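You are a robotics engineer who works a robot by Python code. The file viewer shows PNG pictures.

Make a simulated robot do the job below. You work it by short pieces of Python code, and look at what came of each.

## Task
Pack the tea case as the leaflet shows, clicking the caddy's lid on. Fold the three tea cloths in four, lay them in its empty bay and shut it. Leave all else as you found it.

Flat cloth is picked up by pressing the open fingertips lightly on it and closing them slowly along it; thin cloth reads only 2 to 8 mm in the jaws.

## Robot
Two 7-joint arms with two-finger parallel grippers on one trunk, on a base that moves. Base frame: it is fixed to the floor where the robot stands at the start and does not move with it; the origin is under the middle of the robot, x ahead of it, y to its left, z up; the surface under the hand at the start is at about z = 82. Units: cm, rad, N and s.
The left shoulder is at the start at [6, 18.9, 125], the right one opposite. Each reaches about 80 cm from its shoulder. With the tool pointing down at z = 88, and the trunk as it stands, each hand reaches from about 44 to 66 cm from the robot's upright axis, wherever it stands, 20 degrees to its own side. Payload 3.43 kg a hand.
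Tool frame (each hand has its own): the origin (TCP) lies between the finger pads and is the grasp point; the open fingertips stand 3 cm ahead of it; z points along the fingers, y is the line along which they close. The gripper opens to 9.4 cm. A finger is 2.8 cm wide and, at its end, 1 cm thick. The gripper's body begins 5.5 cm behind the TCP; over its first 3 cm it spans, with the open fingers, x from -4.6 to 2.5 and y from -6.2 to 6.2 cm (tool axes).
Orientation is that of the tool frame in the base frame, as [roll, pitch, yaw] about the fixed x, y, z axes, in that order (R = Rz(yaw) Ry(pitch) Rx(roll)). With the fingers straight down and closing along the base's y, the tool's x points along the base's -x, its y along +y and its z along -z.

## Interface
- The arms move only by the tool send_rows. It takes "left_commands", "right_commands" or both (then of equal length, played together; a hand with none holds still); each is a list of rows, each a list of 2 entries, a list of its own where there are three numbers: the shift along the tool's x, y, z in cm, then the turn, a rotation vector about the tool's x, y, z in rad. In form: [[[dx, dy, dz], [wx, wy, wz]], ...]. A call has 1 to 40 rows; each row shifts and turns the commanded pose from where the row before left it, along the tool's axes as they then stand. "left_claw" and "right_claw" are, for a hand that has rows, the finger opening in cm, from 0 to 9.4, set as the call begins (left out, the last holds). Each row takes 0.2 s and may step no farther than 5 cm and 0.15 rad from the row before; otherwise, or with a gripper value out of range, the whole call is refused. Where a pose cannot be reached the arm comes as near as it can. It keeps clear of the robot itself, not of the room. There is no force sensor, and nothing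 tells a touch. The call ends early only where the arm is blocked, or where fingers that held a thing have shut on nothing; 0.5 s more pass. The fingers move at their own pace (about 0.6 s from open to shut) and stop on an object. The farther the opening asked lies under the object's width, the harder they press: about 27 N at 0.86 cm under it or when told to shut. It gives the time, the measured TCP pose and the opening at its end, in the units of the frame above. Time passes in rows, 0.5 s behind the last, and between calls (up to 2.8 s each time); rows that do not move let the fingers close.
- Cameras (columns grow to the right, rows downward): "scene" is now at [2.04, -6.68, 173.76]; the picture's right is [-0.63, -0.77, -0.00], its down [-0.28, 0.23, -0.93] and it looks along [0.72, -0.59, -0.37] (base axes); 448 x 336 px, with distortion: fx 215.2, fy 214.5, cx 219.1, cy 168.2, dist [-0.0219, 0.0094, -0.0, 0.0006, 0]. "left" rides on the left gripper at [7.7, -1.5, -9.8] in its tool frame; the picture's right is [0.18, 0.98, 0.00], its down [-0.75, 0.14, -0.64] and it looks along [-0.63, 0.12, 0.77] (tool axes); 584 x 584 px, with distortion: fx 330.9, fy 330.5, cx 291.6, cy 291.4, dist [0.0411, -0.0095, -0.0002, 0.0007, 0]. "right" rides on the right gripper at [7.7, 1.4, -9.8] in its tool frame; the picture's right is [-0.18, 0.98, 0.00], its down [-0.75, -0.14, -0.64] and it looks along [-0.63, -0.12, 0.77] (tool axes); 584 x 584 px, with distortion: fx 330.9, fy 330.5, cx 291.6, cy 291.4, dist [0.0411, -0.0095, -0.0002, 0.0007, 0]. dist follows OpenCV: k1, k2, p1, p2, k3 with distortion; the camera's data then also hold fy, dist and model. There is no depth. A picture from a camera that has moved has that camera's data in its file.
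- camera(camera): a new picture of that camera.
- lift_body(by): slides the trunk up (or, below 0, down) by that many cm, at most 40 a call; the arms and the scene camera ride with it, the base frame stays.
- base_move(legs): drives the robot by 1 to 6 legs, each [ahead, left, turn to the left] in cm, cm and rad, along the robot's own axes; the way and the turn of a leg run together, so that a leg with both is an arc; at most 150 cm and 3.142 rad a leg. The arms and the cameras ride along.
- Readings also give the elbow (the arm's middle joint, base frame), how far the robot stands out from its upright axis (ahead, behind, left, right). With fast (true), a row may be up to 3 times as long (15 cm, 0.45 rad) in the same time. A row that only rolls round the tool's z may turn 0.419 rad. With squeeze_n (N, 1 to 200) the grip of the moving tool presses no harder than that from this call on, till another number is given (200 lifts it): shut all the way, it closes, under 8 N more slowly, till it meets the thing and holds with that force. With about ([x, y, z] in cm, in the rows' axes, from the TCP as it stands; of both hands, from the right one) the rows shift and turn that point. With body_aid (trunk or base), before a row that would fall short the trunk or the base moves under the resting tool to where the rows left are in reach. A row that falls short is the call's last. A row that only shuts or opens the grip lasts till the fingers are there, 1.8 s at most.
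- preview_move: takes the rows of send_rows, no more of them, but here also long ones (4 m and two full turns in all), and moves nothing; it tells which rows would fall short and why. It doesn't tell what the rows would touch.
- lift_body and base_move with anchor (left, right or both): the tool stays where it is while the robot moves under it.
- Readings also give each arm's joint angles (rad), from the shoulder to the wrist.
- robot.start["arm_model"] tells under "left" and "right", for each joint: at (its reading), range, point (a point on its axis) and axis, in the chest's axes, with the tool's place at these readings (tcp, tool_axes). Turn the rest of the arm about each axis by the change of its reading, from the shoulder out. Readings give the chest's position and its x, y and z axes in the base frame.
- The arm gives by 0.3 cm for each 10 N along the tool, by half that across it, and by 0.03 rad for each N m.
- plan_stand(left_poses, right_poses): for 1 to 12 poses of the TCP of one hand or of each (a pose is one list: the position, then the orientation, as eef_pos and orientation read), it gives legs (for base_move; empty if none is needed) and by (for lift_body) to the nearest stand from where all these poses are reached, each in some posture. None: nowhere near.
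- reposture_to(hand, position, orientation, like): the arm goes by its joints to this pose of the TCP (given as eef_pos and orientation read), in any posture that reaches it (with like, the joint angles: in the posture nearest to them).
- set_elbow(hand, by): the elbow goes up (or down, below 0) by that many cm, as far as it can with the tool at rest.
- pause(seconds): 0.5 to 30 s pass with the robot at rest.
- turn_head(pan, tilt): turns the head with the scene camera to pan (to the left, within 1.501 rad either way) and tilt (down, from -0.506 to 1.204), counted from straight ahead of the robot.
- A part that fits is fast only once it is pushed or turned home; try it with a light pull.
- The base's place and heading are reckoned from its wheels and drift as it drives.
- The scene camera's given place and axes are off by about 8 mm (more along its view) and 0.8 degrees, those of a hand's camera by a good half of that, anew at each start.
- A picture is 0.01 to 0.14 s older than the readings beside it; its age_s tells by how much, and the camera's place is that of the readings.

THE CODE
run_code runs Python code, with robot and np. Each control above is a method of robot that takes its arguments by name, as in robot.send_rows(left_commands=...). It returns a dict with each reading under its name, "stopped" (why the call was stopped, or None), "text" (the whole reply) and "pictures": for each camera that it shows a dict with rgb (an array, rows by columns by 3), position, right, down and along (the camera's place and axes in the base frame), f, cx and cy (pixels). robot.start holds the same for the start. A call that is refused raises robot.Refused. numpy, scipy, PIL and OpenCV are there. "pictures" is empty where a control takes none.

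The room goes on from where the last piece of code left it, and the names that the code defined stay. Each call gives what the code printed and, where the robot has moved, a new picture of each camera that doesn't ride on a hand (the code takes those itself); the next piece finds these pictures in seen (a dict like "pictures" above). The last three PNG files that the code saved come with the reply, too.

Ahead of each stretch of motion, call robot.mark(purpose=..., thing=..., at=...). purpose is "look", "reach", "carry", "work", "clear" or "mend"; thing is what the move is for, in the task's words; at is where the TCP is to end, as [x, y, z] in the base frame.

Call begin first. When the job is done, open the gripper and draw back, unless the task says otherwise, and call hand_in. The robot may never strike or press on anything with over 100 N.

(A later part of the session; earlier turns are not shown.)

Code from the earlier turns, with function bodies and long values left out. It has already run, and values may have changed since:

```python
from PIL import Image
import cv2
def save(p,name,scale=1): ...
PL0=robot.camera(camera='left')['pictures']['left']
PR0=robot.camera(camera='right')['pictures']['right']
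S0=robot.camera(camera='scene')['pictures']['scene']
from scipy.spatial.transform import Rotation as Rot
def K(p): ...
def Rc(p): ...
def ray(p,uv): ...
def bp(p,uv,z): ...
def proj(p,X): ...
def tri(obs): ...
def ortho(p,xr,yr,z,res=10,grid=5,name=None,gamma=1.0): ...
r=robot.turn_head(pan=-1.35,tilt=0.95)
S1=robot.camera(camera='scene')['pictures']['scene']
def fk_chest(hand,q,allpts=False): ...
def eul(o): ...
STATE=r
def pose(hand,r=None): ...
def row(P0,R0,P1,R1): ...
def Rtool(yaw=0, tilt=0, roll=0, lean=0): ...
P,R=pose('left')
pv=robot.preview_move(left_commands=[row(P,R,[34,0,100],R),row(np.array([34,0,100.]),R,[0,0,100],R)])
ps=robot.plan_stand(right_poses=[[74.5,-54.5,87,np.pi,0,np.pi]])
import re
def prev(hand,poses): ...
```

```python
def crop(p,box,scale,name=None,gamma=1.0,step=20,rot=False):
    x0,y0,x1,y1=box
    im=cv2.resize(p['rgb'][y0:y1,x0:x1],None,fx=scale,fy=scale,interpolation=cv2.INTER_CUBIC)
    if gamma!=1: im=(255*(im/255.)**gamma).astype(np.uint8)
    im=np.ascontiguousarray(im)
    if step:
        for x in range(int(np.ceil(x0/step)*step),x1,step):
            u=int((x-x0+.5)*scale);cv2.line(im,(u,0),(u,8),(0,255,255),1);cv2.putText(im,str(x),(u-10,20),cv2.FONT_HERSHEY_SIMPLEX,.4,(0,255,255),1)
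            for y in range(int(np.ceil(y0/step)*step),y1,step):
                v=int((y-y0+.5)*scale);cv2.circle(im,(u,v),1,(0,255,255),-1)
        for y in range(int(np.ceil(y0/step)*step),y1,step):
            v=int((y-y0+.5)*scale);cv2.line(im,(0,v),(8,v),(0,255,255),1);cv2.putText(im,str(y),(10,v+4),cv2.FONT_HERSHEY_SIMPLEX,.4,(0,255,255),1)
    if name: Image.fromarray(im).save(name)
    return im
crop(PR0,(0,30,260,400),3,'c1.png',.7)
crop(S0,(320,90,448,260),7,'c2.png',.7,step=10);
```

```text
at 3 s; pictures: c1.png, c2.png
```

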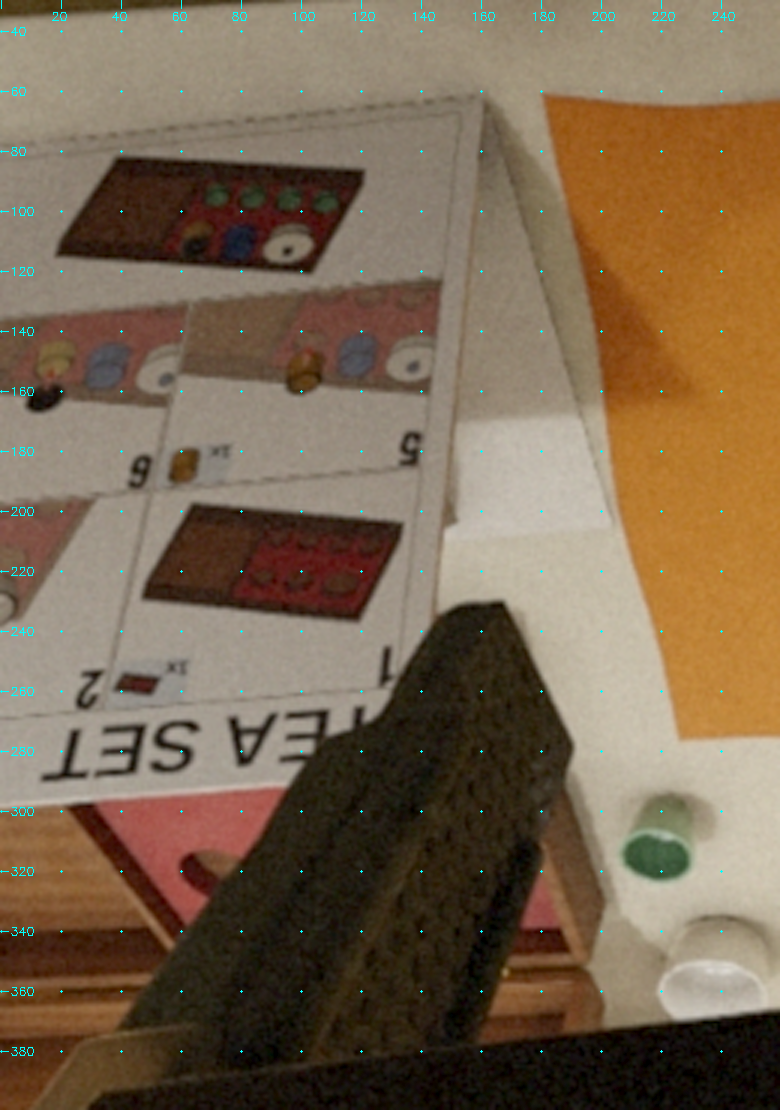

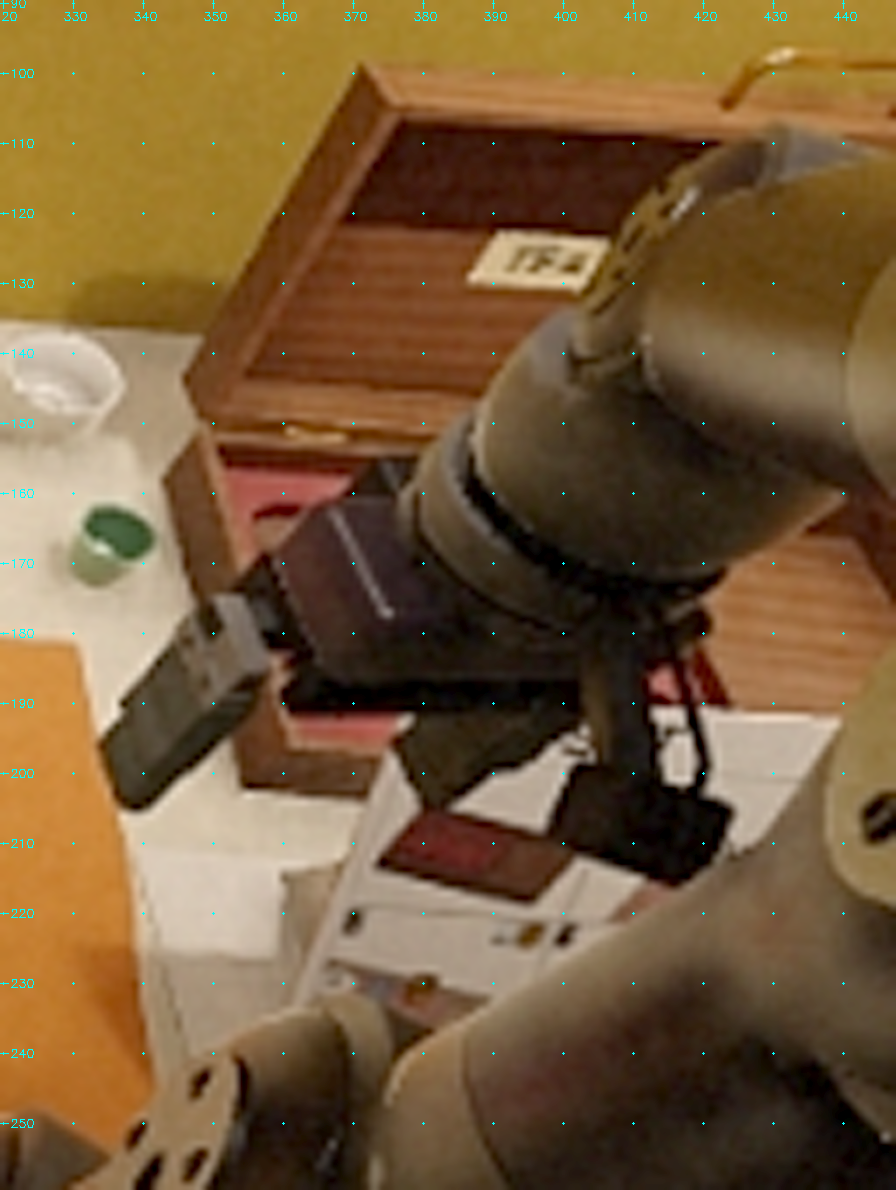

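```python
A=bp(PR0,(160.5,62),82.2);B=bp(PR0,(204,205),82.2);C=bp(PR0,(0,77),82.2)
print(A,B,C)
d=B-A;d/=np.linalg.norm(d);n=np.array([-d[1],d[0],0]);print(np.degrees(np.arctan2(d[1],d[0])), np.degrees(np.arctan2((A-C)[1],(A-C)[0]))-90)
def bpplane(p,uv,X0,n):
    dd=ray(p,uv);o=np.array(p['position']);t=((np.array(X0)-o)@n)/(dd@n);out=o+dd*t[:,None];return out[0] if len(out)==1 else out
for uv in [(152,150),(145,234),(140.5,290)]: print(bpplane(PR0,uv,A,n))
print(tri([(PR0,(133,204)),(S0,(373,213))]),tri([(PR0,(119,236)),(S0,(378.5,205.5))]),tri([(PR0,(63,198)),(S0,(396,218))]))
print('case hinge left',tri([(PR0,(196,351)),(S0,(348,151))]))
print('orange', tri([(PR0,(226,276)),(S0,(330.5,182))]))
print('case', bp(S0,(343,158.5),82),bp(S0,(354,202),82),bp(S0,(372,203.5),82))
A0=bp(S0,(343,158.5),82);B0=bp(S0,(354,202),82);d=A0-B0;d/=np.linalg.norm(d);n=np.array([-d[1],d[0],0])
for uv in [(348,151),(346,144),(371,98.5),(375,105),(359.5,197)]: print(bpplane(S0,uv,A0,n))
```

```text
[ 20.00211459 -48.79648169  82.2       ] [ 39.30872893 -50.36204026  82.2       ] [ 17.9739675  -69.72581404  82.2       ]
-4.635927511465152 -5.534938423956987
[ 26.88010846 -49.35421295  94.12149522]
[ 32.44540521 -49.8054986  103.17737368]
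[ 35.73531658 -50.07227499 108.3536637 ]
(array([ 27.15011759, -45.32310005, 109.82419555]), [7.80664117676679, 2.0247866417214015]) (array([ 30.97536075, -50.14845913, 106.84704552]), [5.518030985373366, 1.5951788600708026]) (array([ 21.93152162, -42.23516876, 120.07382469]), [2.8130701489604237, 0.535497795961996])
case hinge left (array([ 69.9161371 , -63.02818508,  87.21689818]), [3.52510397047677, 1.650755855236207])
orange (array([ 53.52909229, -50.9920094 ,  84.32808267]), [3.6182605053119503, 1.500844414295395])
case [ 69.94059959 -63.63827228  82.        ] [ 45.1946332 -60.2660891  82.       ] [ 44.42693189 -68.06312188  82.        ]
[ 70.34761657 -63.69373731  87.48350272]
[ 75.0129997  -64.32949856  87.45285117]
[ 79.19262771 -64.89906497 111.74242177]
[ 74.24460268 -64.22478753 112.21191025]
[ 45.23355119 -60.27139253  86.65716598]
at 3 s; pictures: none, as the robot has not moved
```

```python
robot.mark(purpose='reach',thing='the tea case and its leaflet',at=[26.5,-68,117.4])
r=robot.base_move(legs=[[-3.0,-57.5,-0.111]]);print(r['text'])
r=robot.turn_head(pan=0.0,tilt=0.95);STATE=r
def cam(c):
    global STATE
    rr=robot.camera(camera=c);p=dict(rr['pictures'][c]);p['cam']=c
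    p['rd']={k:v for k,v in rr.items() if k not in('pictures','text')}
    return p
PL1=cam('left');PR1=cam('right');S2=cam('scene')
print(PL1['rd'].keys())
def show(p,name,scale=1.7,gamma=.75,rot=True):
    im=cv2.resize(p['rgb'],None,fx=scale,fy=scale,interpolation=cv2.INTER_CUBIC)
    im=(255*(im/255.)**gamma).astype(np.uint8)
    if rot: im=im[::-1,::-1]
    Image.fromarray(np.ascontiguousarray(im)).save(name)
show(PL1,'l.png',2);show(PR1,'r.png',2);save(S2,'s.png',2.5)
```

```text
time: 7.2
left_eef_pos: [27.17, -68.02, 117.39]
left_orientation: [3.135, -0.004, 3.012]
left_grip_width: 9.39
left_joint angles: [-0.742, 0.333, 0.11, 1.831, -0.003, 0.873, 0.737]
left_elbow: [12.31, -50.61, 152.78]
right_eef_pos: [15.41, -92.91, 123.77]
right_orientation: [-3.14, 0.005, 3.018]
right_grip_width: 9.39
right_joint angles: [0.627, -0.12, -0.012, 2.309, 0.0, 0.96, -0.625]
right_elbow: [-2.51, -76.21, 156.9]
trunk travel left (down, up): [-82.2, 16.8]
robot x, y, heading: [-5.85, -57.19, -0.123]
stands out: [40.0, 23.0, 28.0, 39.0]
chest position: [-5.73, -57.28, 124.92]
chest axes: [[0.9926, -0.1211, -0.0007], [0.1211, 0.9926, 0.0017], [0.0005, -0.0017, 1.0]]
head pan, tilt: [-1.347, 0.949]
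dict_keys(['stopped', 'taken'])
at 9 s; pictures: scene, l.png, r.png, s.png
```

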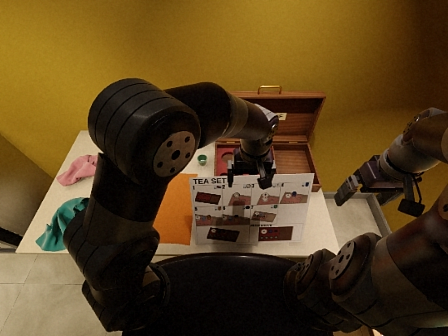

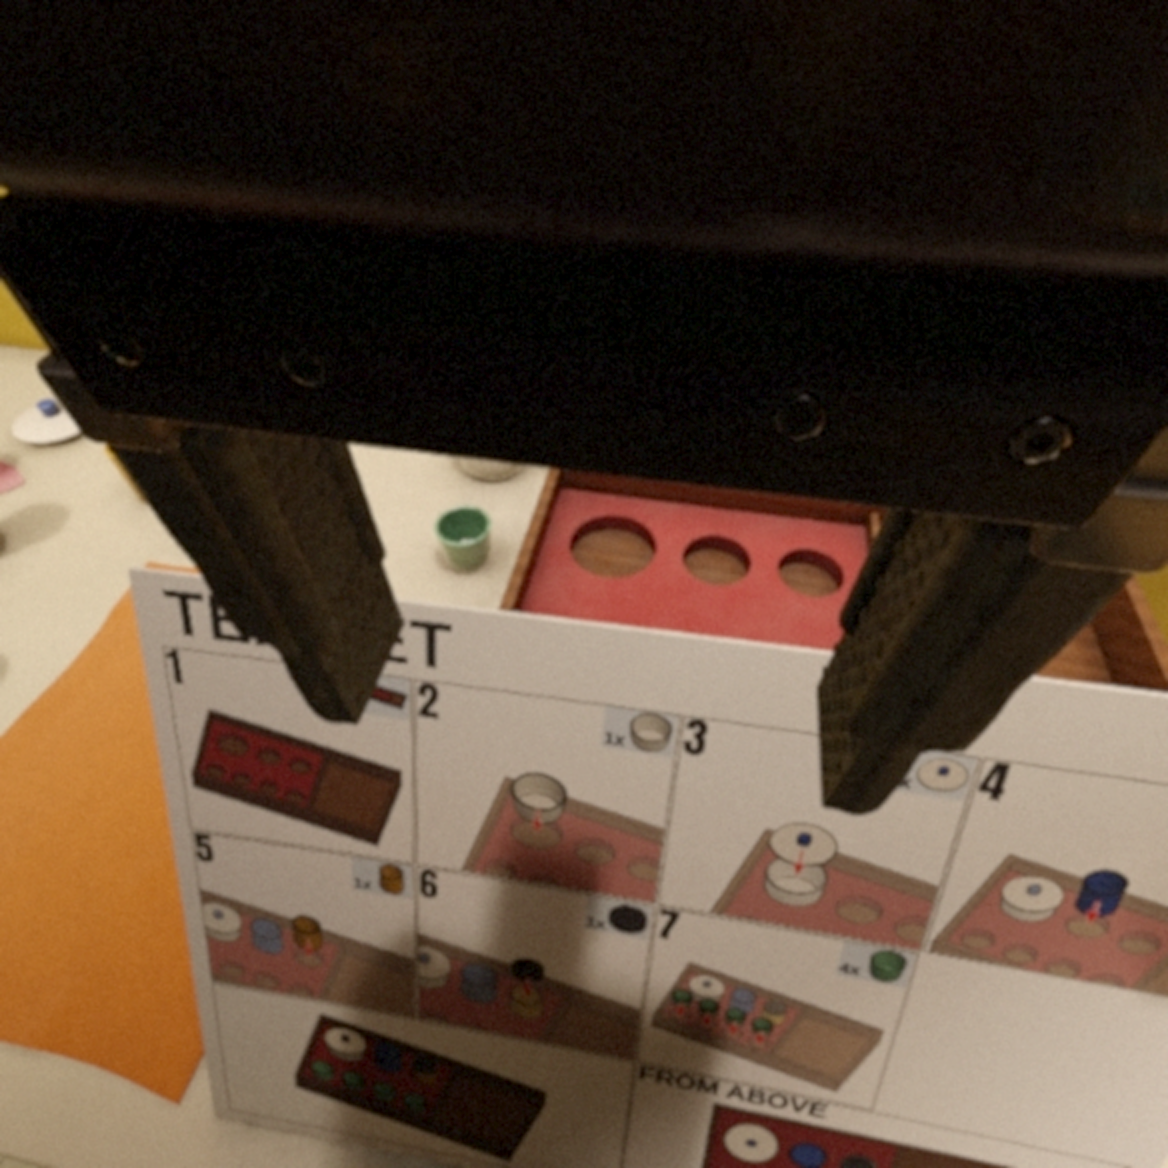

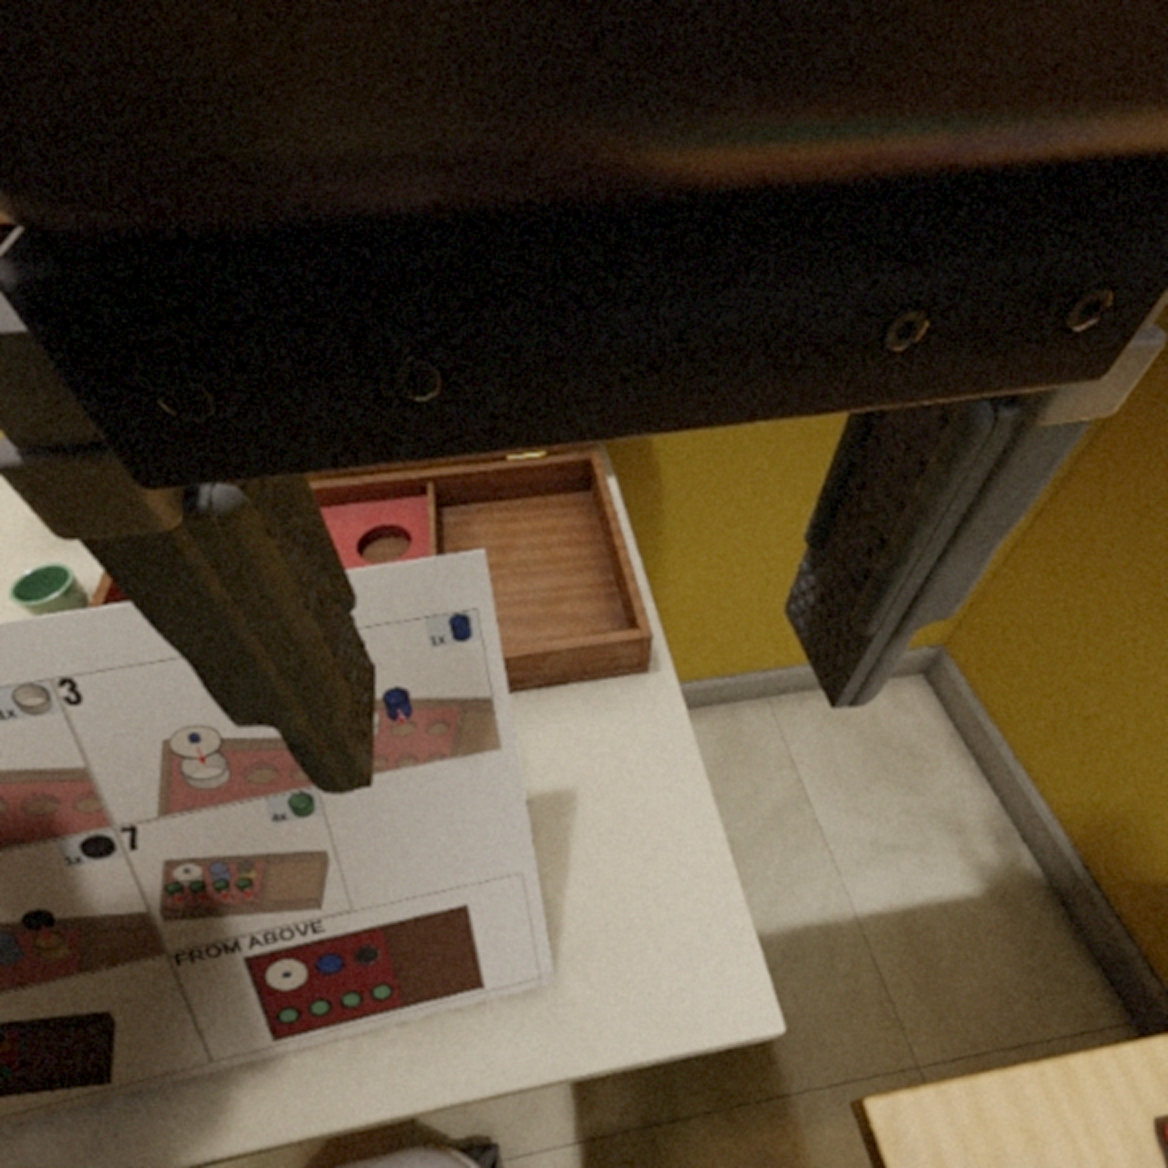

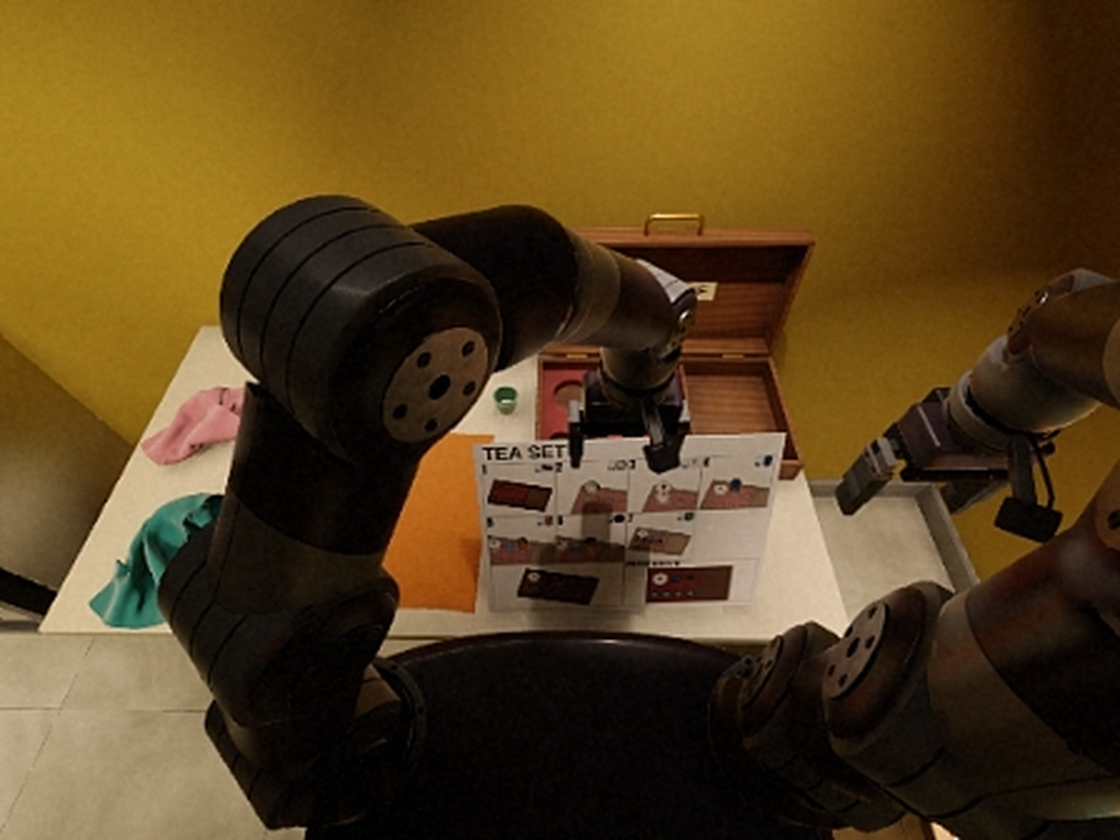

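```python
TH=np.radians(-6.5)
RT=Rot.from_euler('z',TH).as_matrix()   # table frame -> base frame
def toT(p):
    q=dict(p)
    for k in ['position','right','down','along']: q[k]=RT.T@np.array(p[k],float)
    return q
tS0,tS1,tS2,tPL0,tPR0,tPL1,tPR1=[toT(p) for p in (S0,S1,S2,PL0,PR0,PL1,PR1)]
def rect(p,O,ex,ey,w,h,res,name=None,gamma=.75):
    a=(np.arange(int(w*res))+.5)/res;b=h-(np.arange(int(h*res))+.5)/res
    Aa,Bb=np.meshgrid(a,b);X=np.array(O)+Aa[...,None]*np.array(ex)+Bb[...,None]*np.array(ey)
    uv=proj(p,X.reshape(-1,3)).reshape(Aa.shape+(2,)).astype(np.float32)
    im=cv2.remap(p['rgb'],uv[...,0],uv[...,1],cv2.INTER_CUBIC);im=(255*(im/255.)**gamma).astype(np.uint8)
    if name: Image.fromarray(im).save(name)
    return im
ey=np.array([15.8,0,26.2]);ey/=np.linalg.norm(ey)
rect(tPL1,[25.5,-44,82.2],[0,-1,0],ey,46,32,30,'c1.png')
a=ortho(tPL1,(45,85),(-105,-40),84,res=18,gamma=.75);b=ortho(tPR1,(45,85),(-105,-40),84,res=18,gamma=.75)
Image.fromarray(np.vstack([a,b])).save('c2.png')
ortho(tS2,(15,95),(-110,30),82,res=9,name='o1.png');
```

```text
at 9 s; pictures: c1.png, c2.png, o1.png
```

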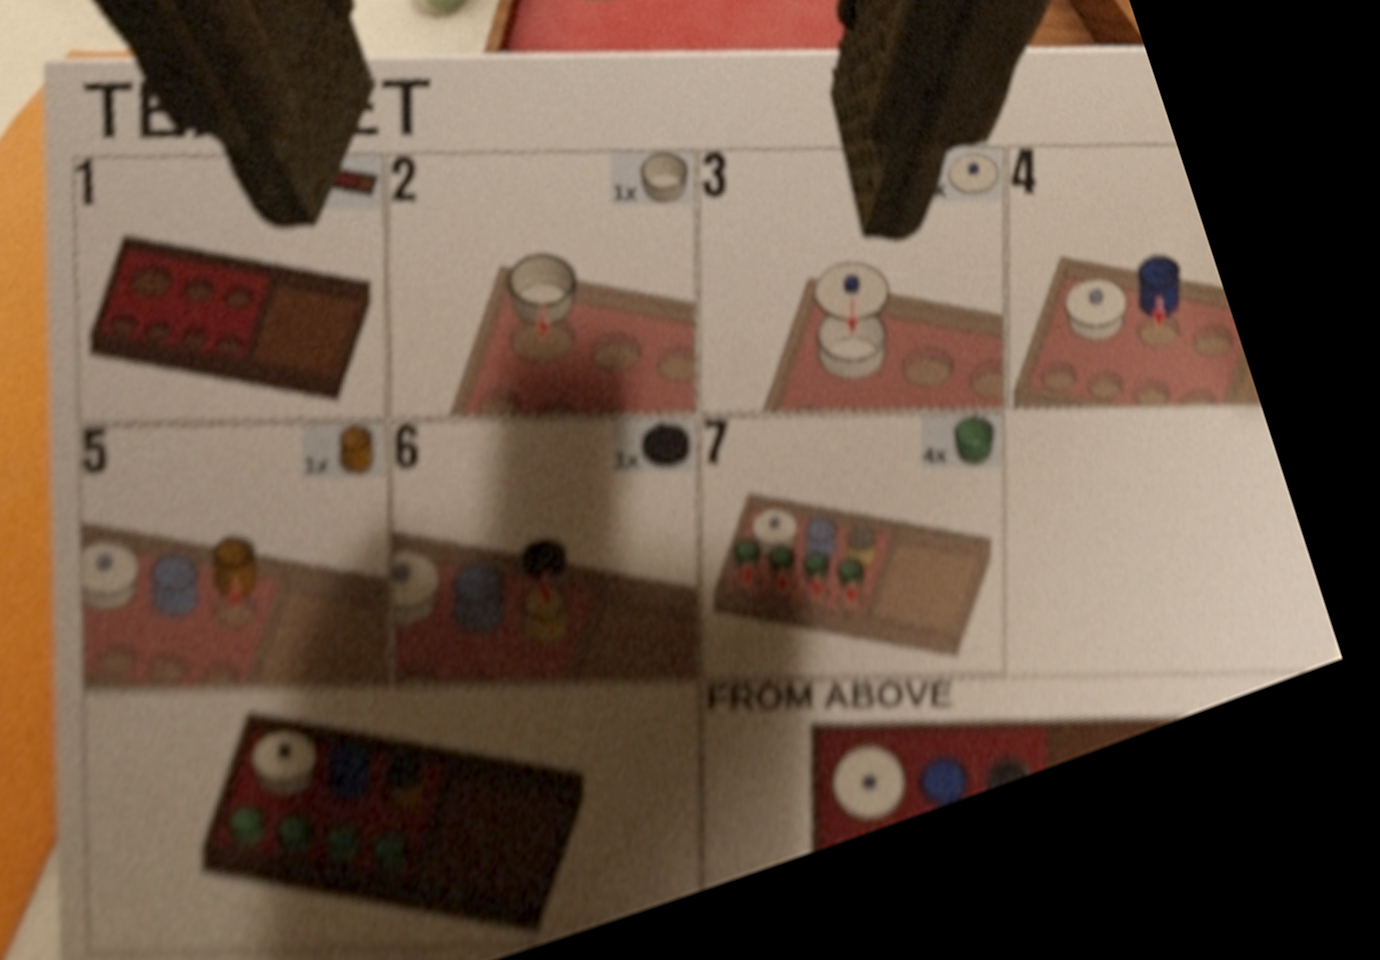

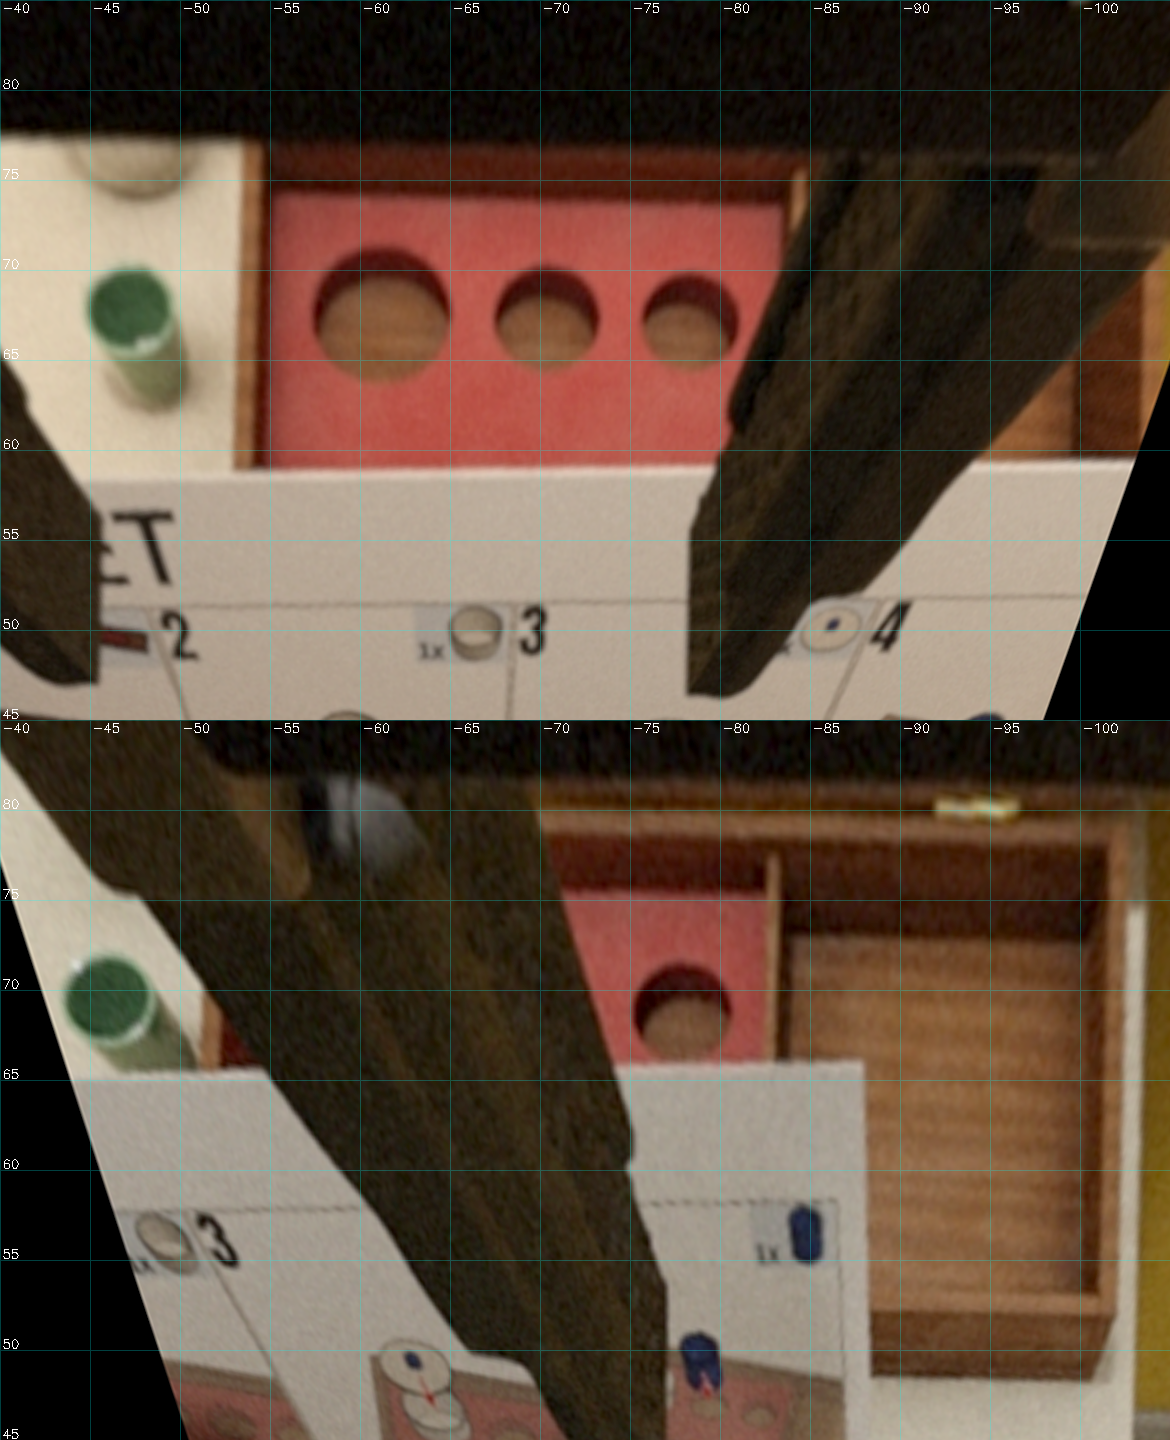

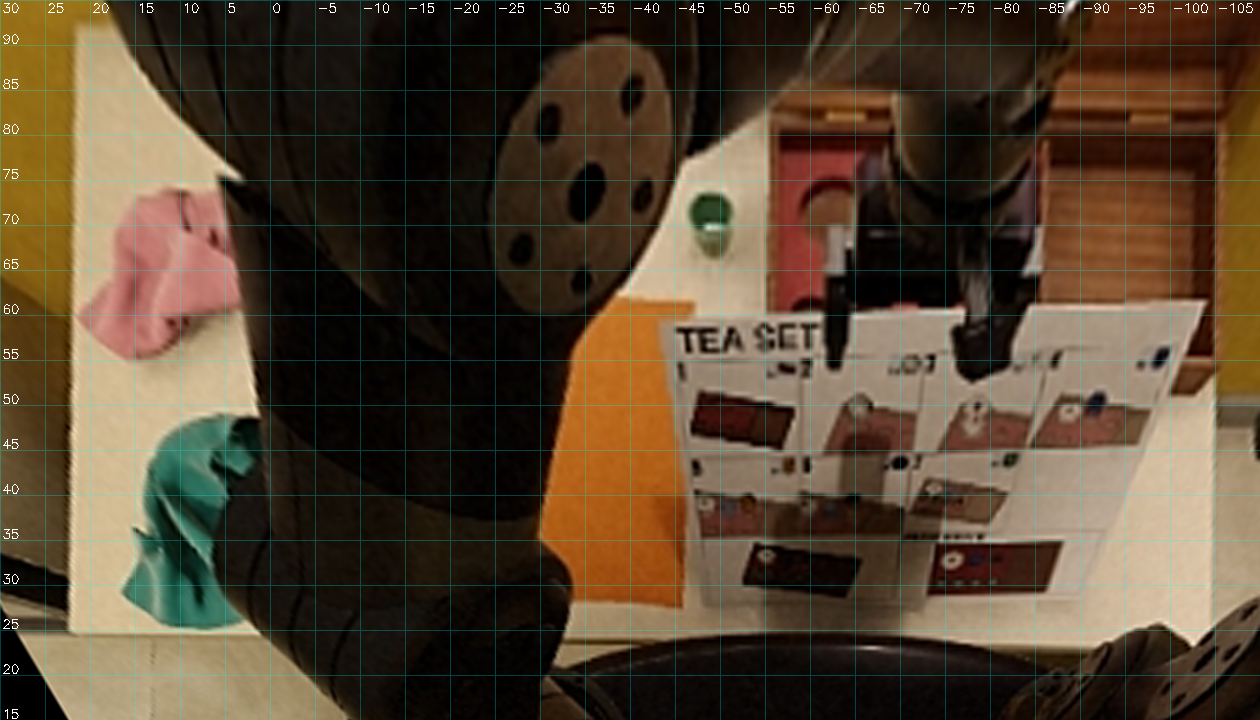

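```python
def basepose(r=None):
    r=r or STATE
    x,y,h=r['robot x, y, heading'];return np.array([x,y,0.]),h
B0,H0=basepose();RB=Rot.from_euler('z',H0).as_matrix()
def as6(P,R): return list(map(float,P))+list(map(float,Rot.from_matrix(R).as_euler('xyz')))
for z in [80,90]:
  for x in [15,10,5,0,-5,-10,-15]:
    out=[]
    for yaw,tilt,roll in [(-2.4,1.2,0),(-2.4,1.2,np.pi),(-2.0,1.0,0),(-2.8,1.4,np.pi/2),(-1.6,1.0,0)]:
        ps=robot.plan_stand(left_poses=[as6(B0+RB@np.array([x,0,z]),RB@Rtool(yaw,tilt,roll))])
        out.append((ps.get('legs'),ps.get('by')))
    print(z,x,[ 'OK' if (o[0]==[] and not o[1]) else ('by%s'%o[1] if o[0]==[] else '-') for o in out])
for z in (10,25,35): print(bp(tPR1,[(584-430/2,584-1150/2),(584-497/2,584-1145/2)],z))
print(RT.T@B0)
```

```text
80 15 ['OK', 'OK', 'OK', 'by-10.0', 'OK']
80 10 ['OK', 'OK', 'OK', 'by-10.0', 'OK']
80 5 ['OK', 'OK', 'OK', 'OK', 'OK']
80 0 ['OK', '-', 'OK', 'by-10.0', 'by-10.0']
80 -5 ['-', '-', '-', '-', '-']
80 -10 ['-', '-', '-', '-', '-']
80 -15 ['-', '-', '-', '-', '-']
90 15 ['OK', 'OK', 'OK', 'OK', 'by10.0']
90 10 ['OK', 'OK', 'OK', 'OK', 'by10.0']
90 5 ['OK', 'OK', 'by10.0', 'OK', 'OK']
90 0 ['OK', '-', 'by10.0', 'OK', 'OK']
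90 -5 ['-', '-', '-', '-', '-']
90 -10 ['-', '-', '-', '-', '-']
90 -15 ['-', '-', '-', '-', '-']
[[ 23.35356335 -67.91414664  10.        ]
 [ 21.9986126  -77.1400718   10.        ]]
[[ 22.71700839 -70.46034026  25.        ]
 [ 21.52652002 -78.5664331   25.        ]]
[[ 22.29263842 -72.15780267  35.        ]
 [ 21.21179164 -79.51734064  35.        ]]
[  0.66056441 -57.47467751   0.        ]
at 9 s; pictures: scene
```

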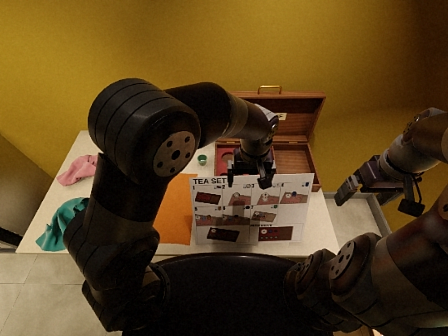

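```python
def overlay(p,pts,box,scale,name=None,gamma=.5,col=(255,0,0)):
    im=crop(p,box,scale,None,gamma)
    for uv in proj(p,pts):
        cv2.circle(im,(int((uv[0]-box[0]+.5)*scale),int((uv[1]-box[1]+.5)*scale)),3,col,-1)
    if name: Image.fromarray(im).save(name)
    return im
for h,p in (('left',PL1),('right',PR1)):
    P,R=pose(h)
    print(h,(R.T@(p['position']-P)).round(3),(Rc(p)@R).round(4))
    pts=[P+R@np.array([x,y,z]) for x in(-1.4,1.4) for y in(-4.7,4.7) for z in (3,0)]
    print(proj(p,pts).round(1))
    overlay(p,pts,(100,160,460,400),3.6,h+'.png')
```

```text
left [ 7.663 -1.483 -9.829] [[ 1.848e-01  9.828e-01 -8.000e-04]
 [-7.523e-01  1.409e-01 -6.436e-01]
 [-6.324e-01  1.195e-01  7.654e-01]]
[[185.4 250. ]
 [166.5 292.4]
 [381.1 279.8]
 [396.  323.7]
 [183.9 192. ]
 [161.8 229.4]
 [404.2 230.1]
 [425.6 271.2]]
right [ 7.655  1.466 -9.834] [[-0.1837  0.983  -0.0026]
 [-0.7531 -0.1424 -0.6423]
 [-0.6318 -0.1161  0.7665]]
[[201.3 280.3]
 [186.5 324.2]
 [397.  250.2]
 [416.1 292.5]
 [178.2 230.6]
 [156.9 271.6]
 [398.4 192.2]
 [420.7 229.5]]
at 9 s; pictures: left.png, right.png
```

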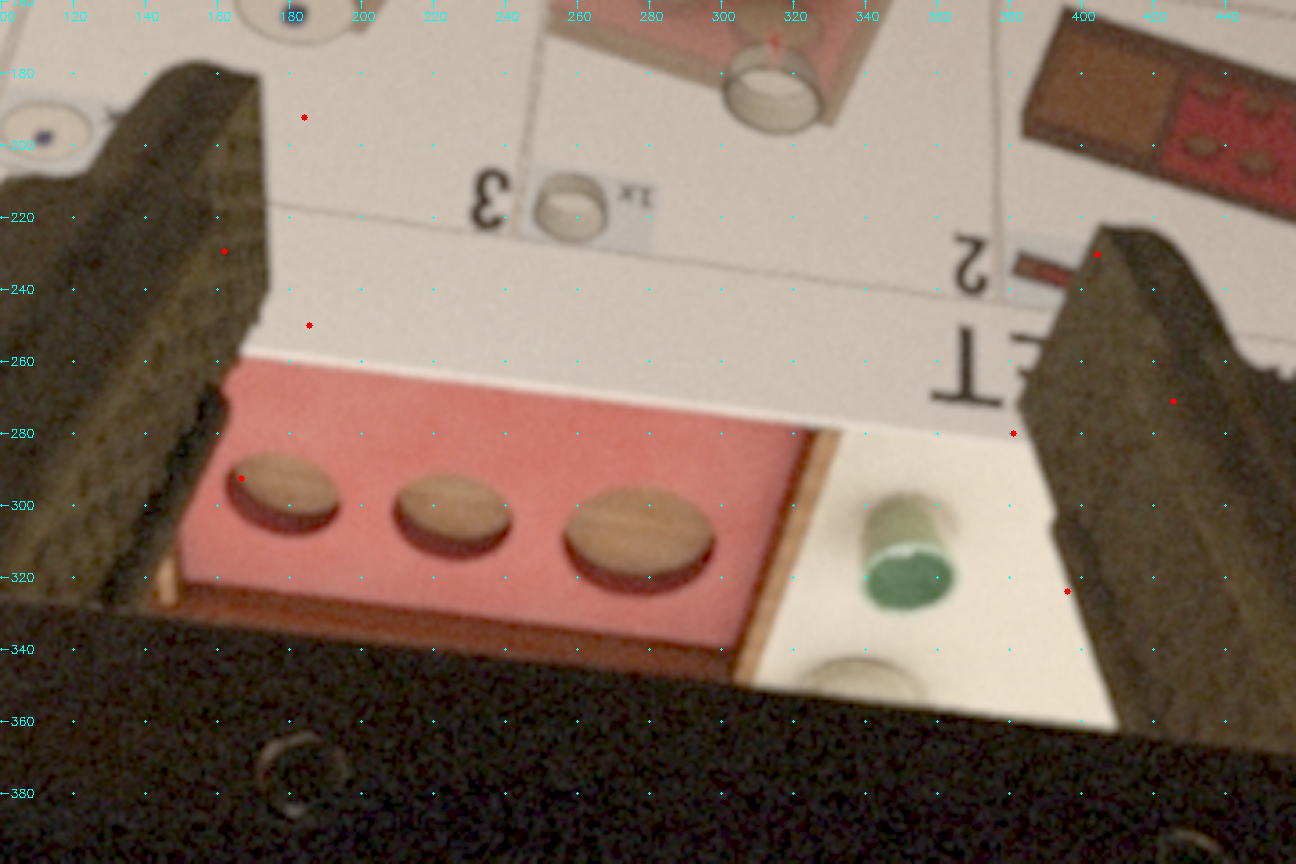

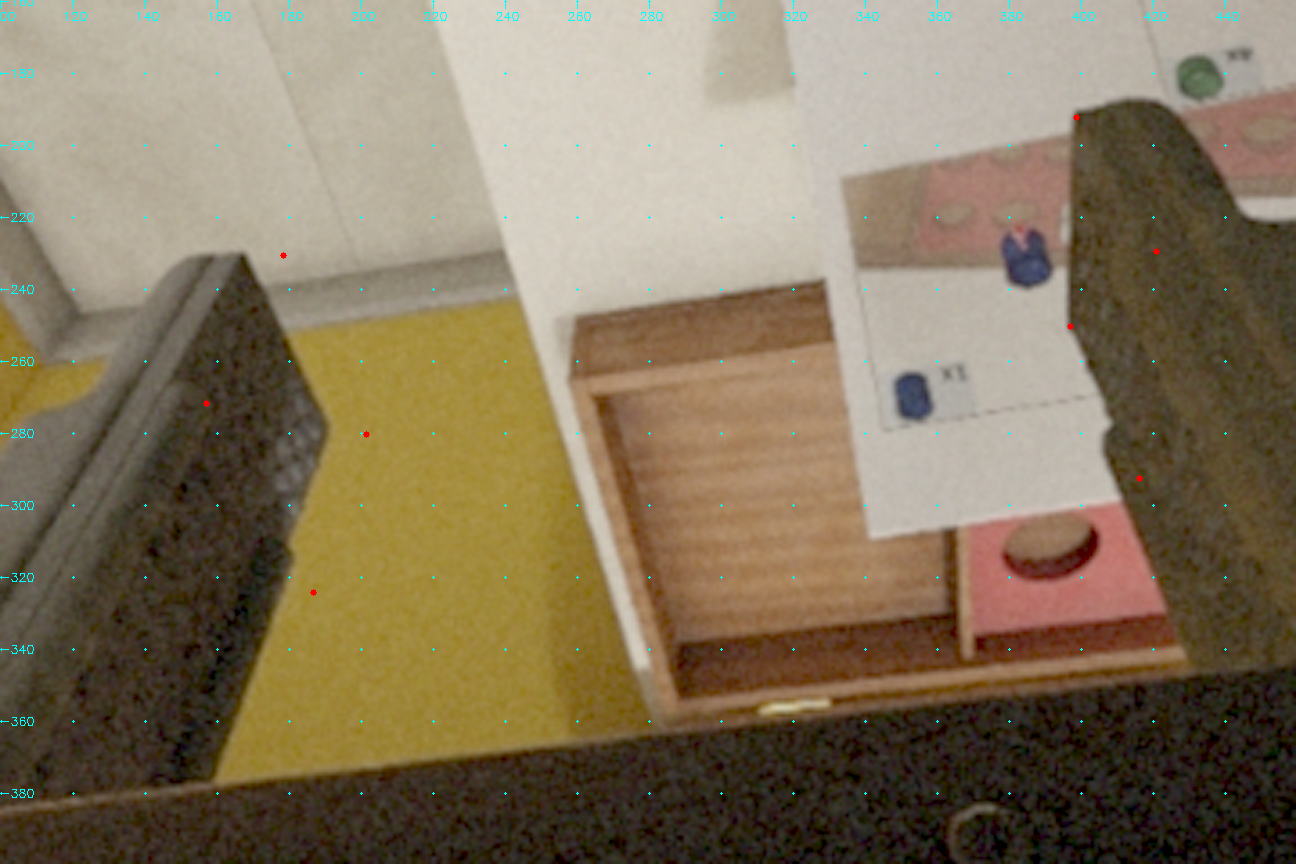

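```python
crop(PL0,(100,0,584,360),2.8,'c1.png',.7)
crop(PR0,(160,20,584,400),3,'c2.png',.7)
crop(S0,(150,120,360,270),6,'c3.png',.8,step=10);
```

```text
at 9 s; pictures: c1.png, c2.png, c3.png
```

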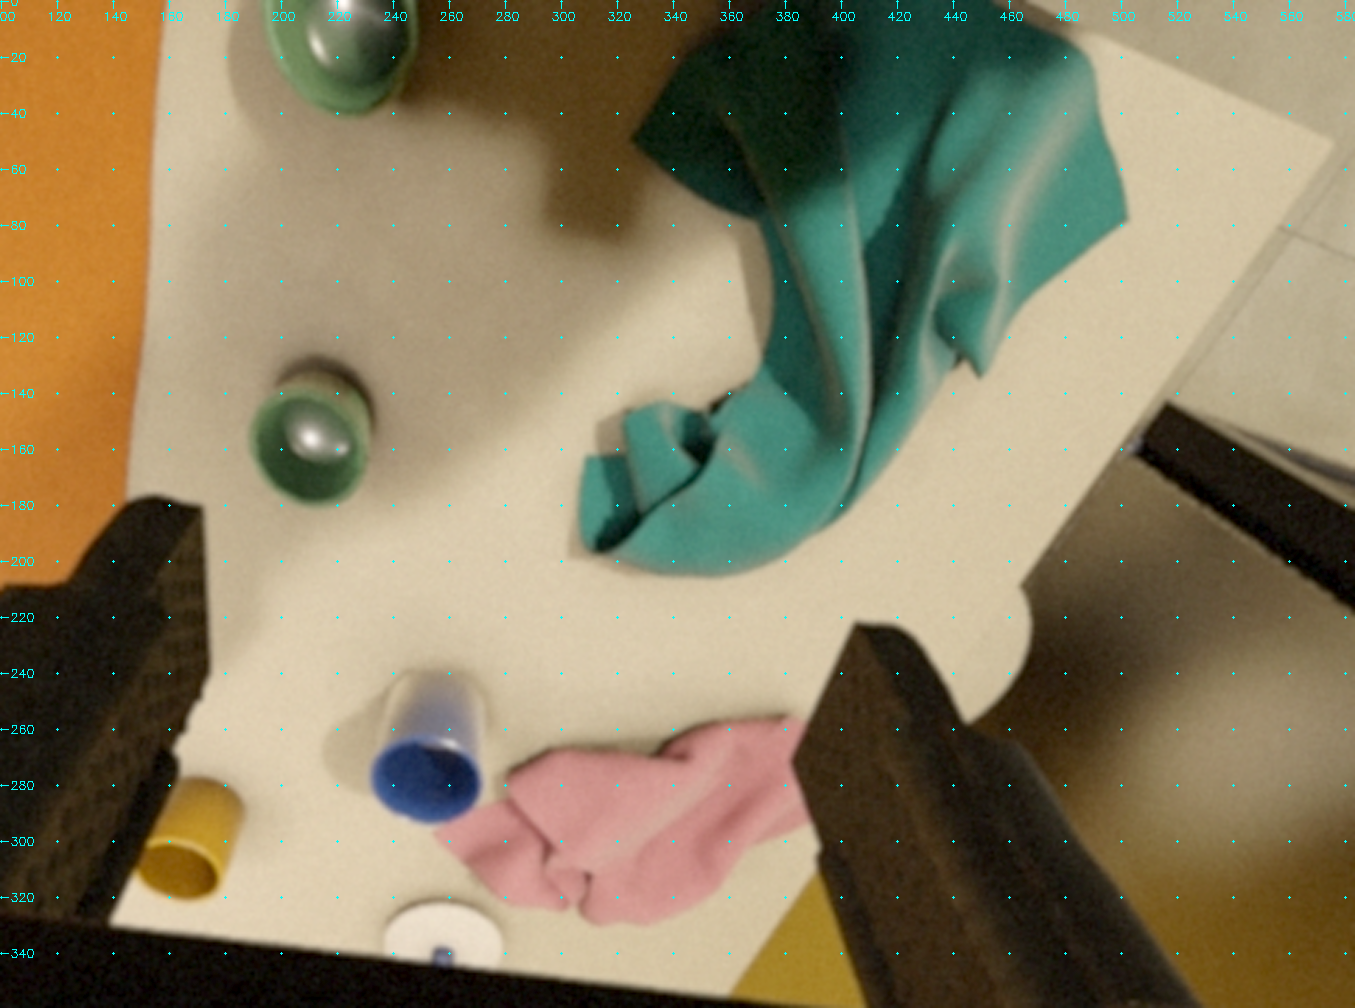

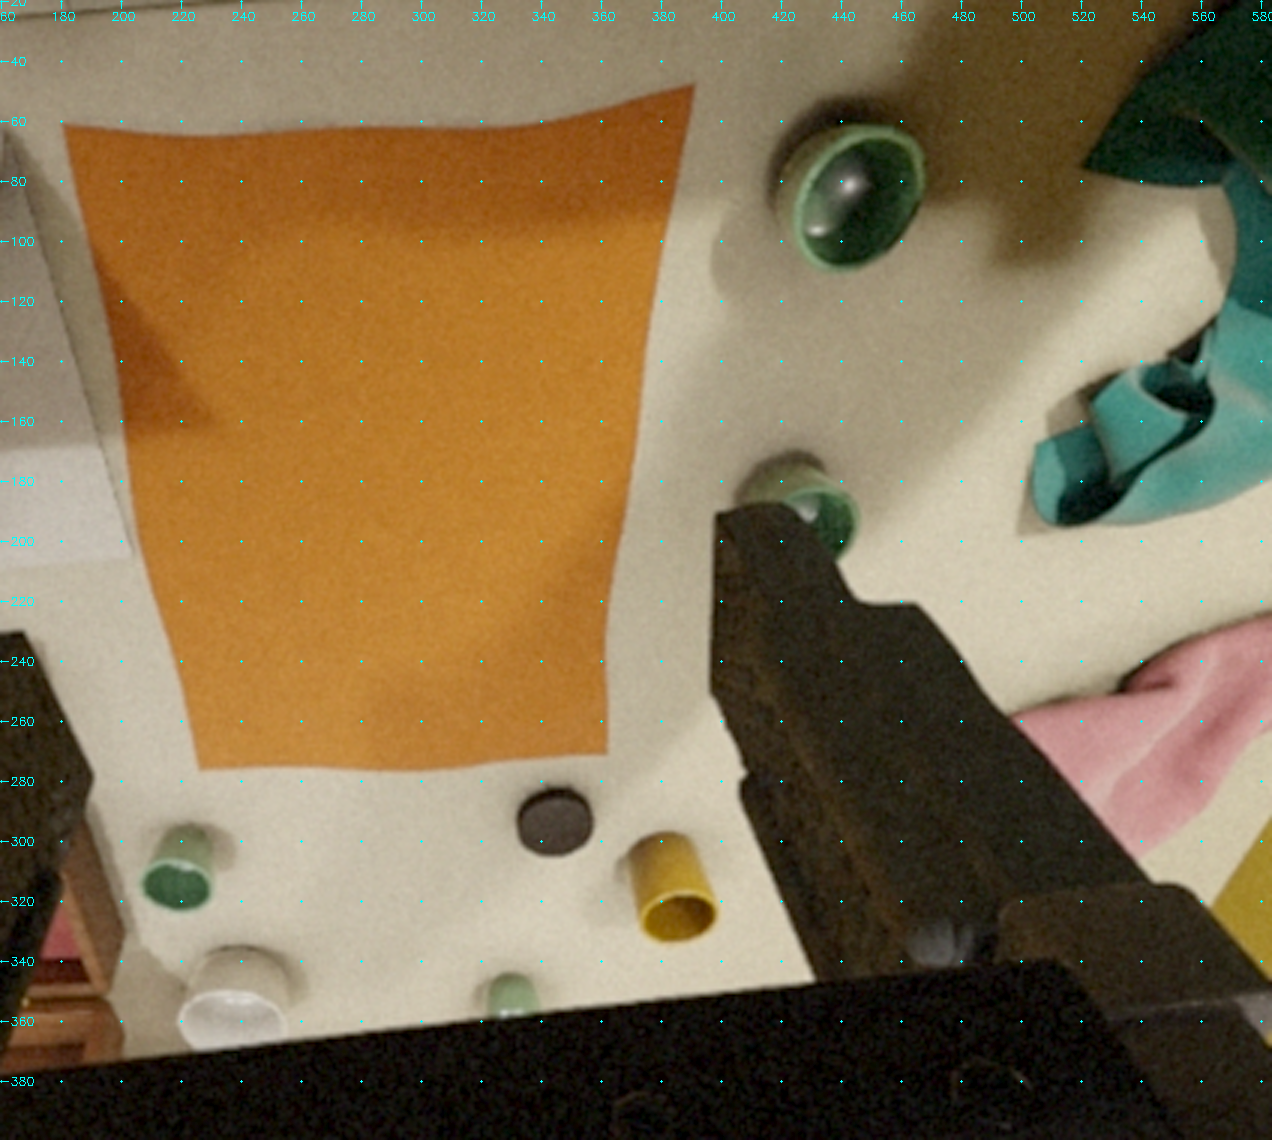

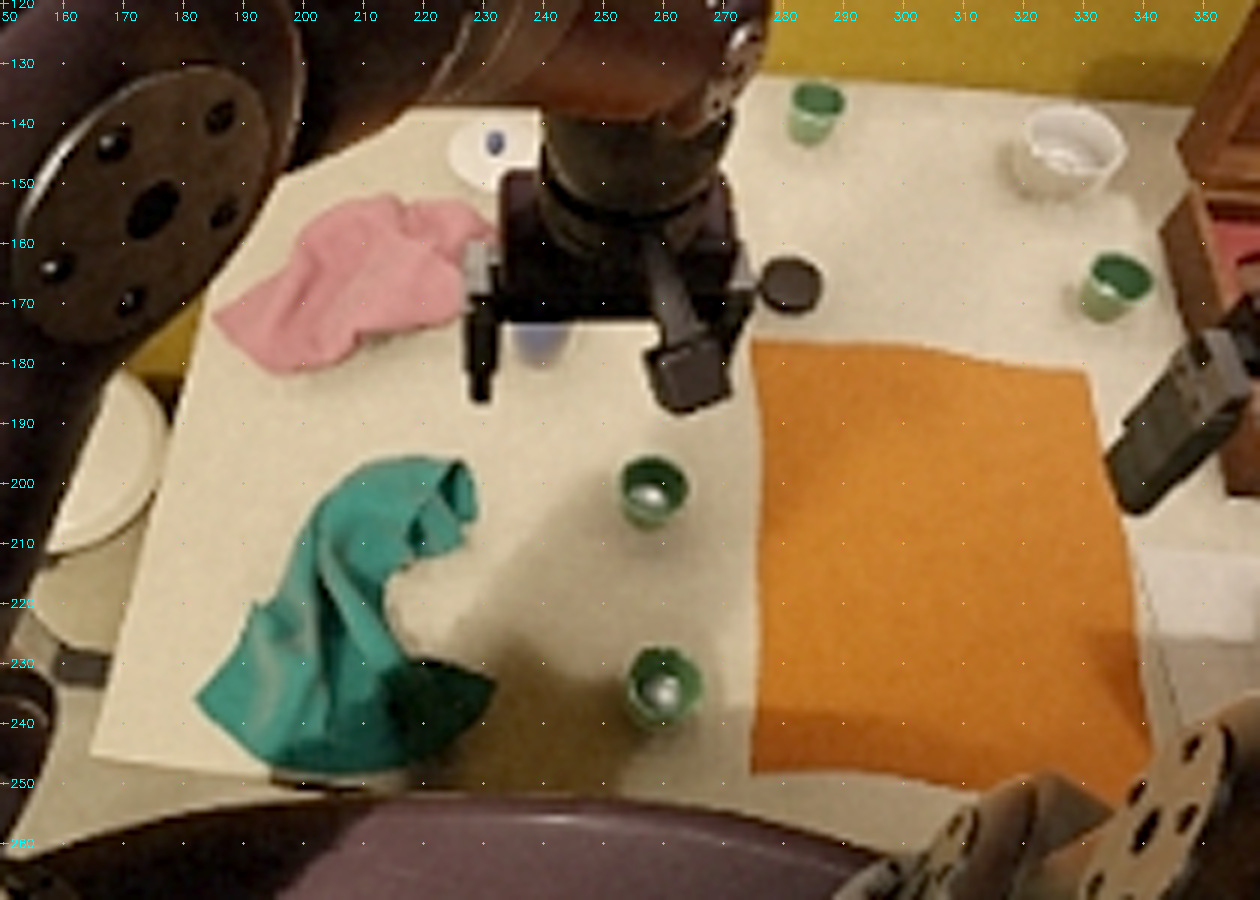

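```python
crop(S1,(0,140,170,336),6,'c1.png',.8,step=10)
crop(S2,(0,70,360,270),4,'c2.png',.7,step=10)
a=crop(PL1,(0,0,584,400),2.4,'c3.png',.7);
```

```text
at 9 s; pictures: c1.png, c2.png, c3.png
```

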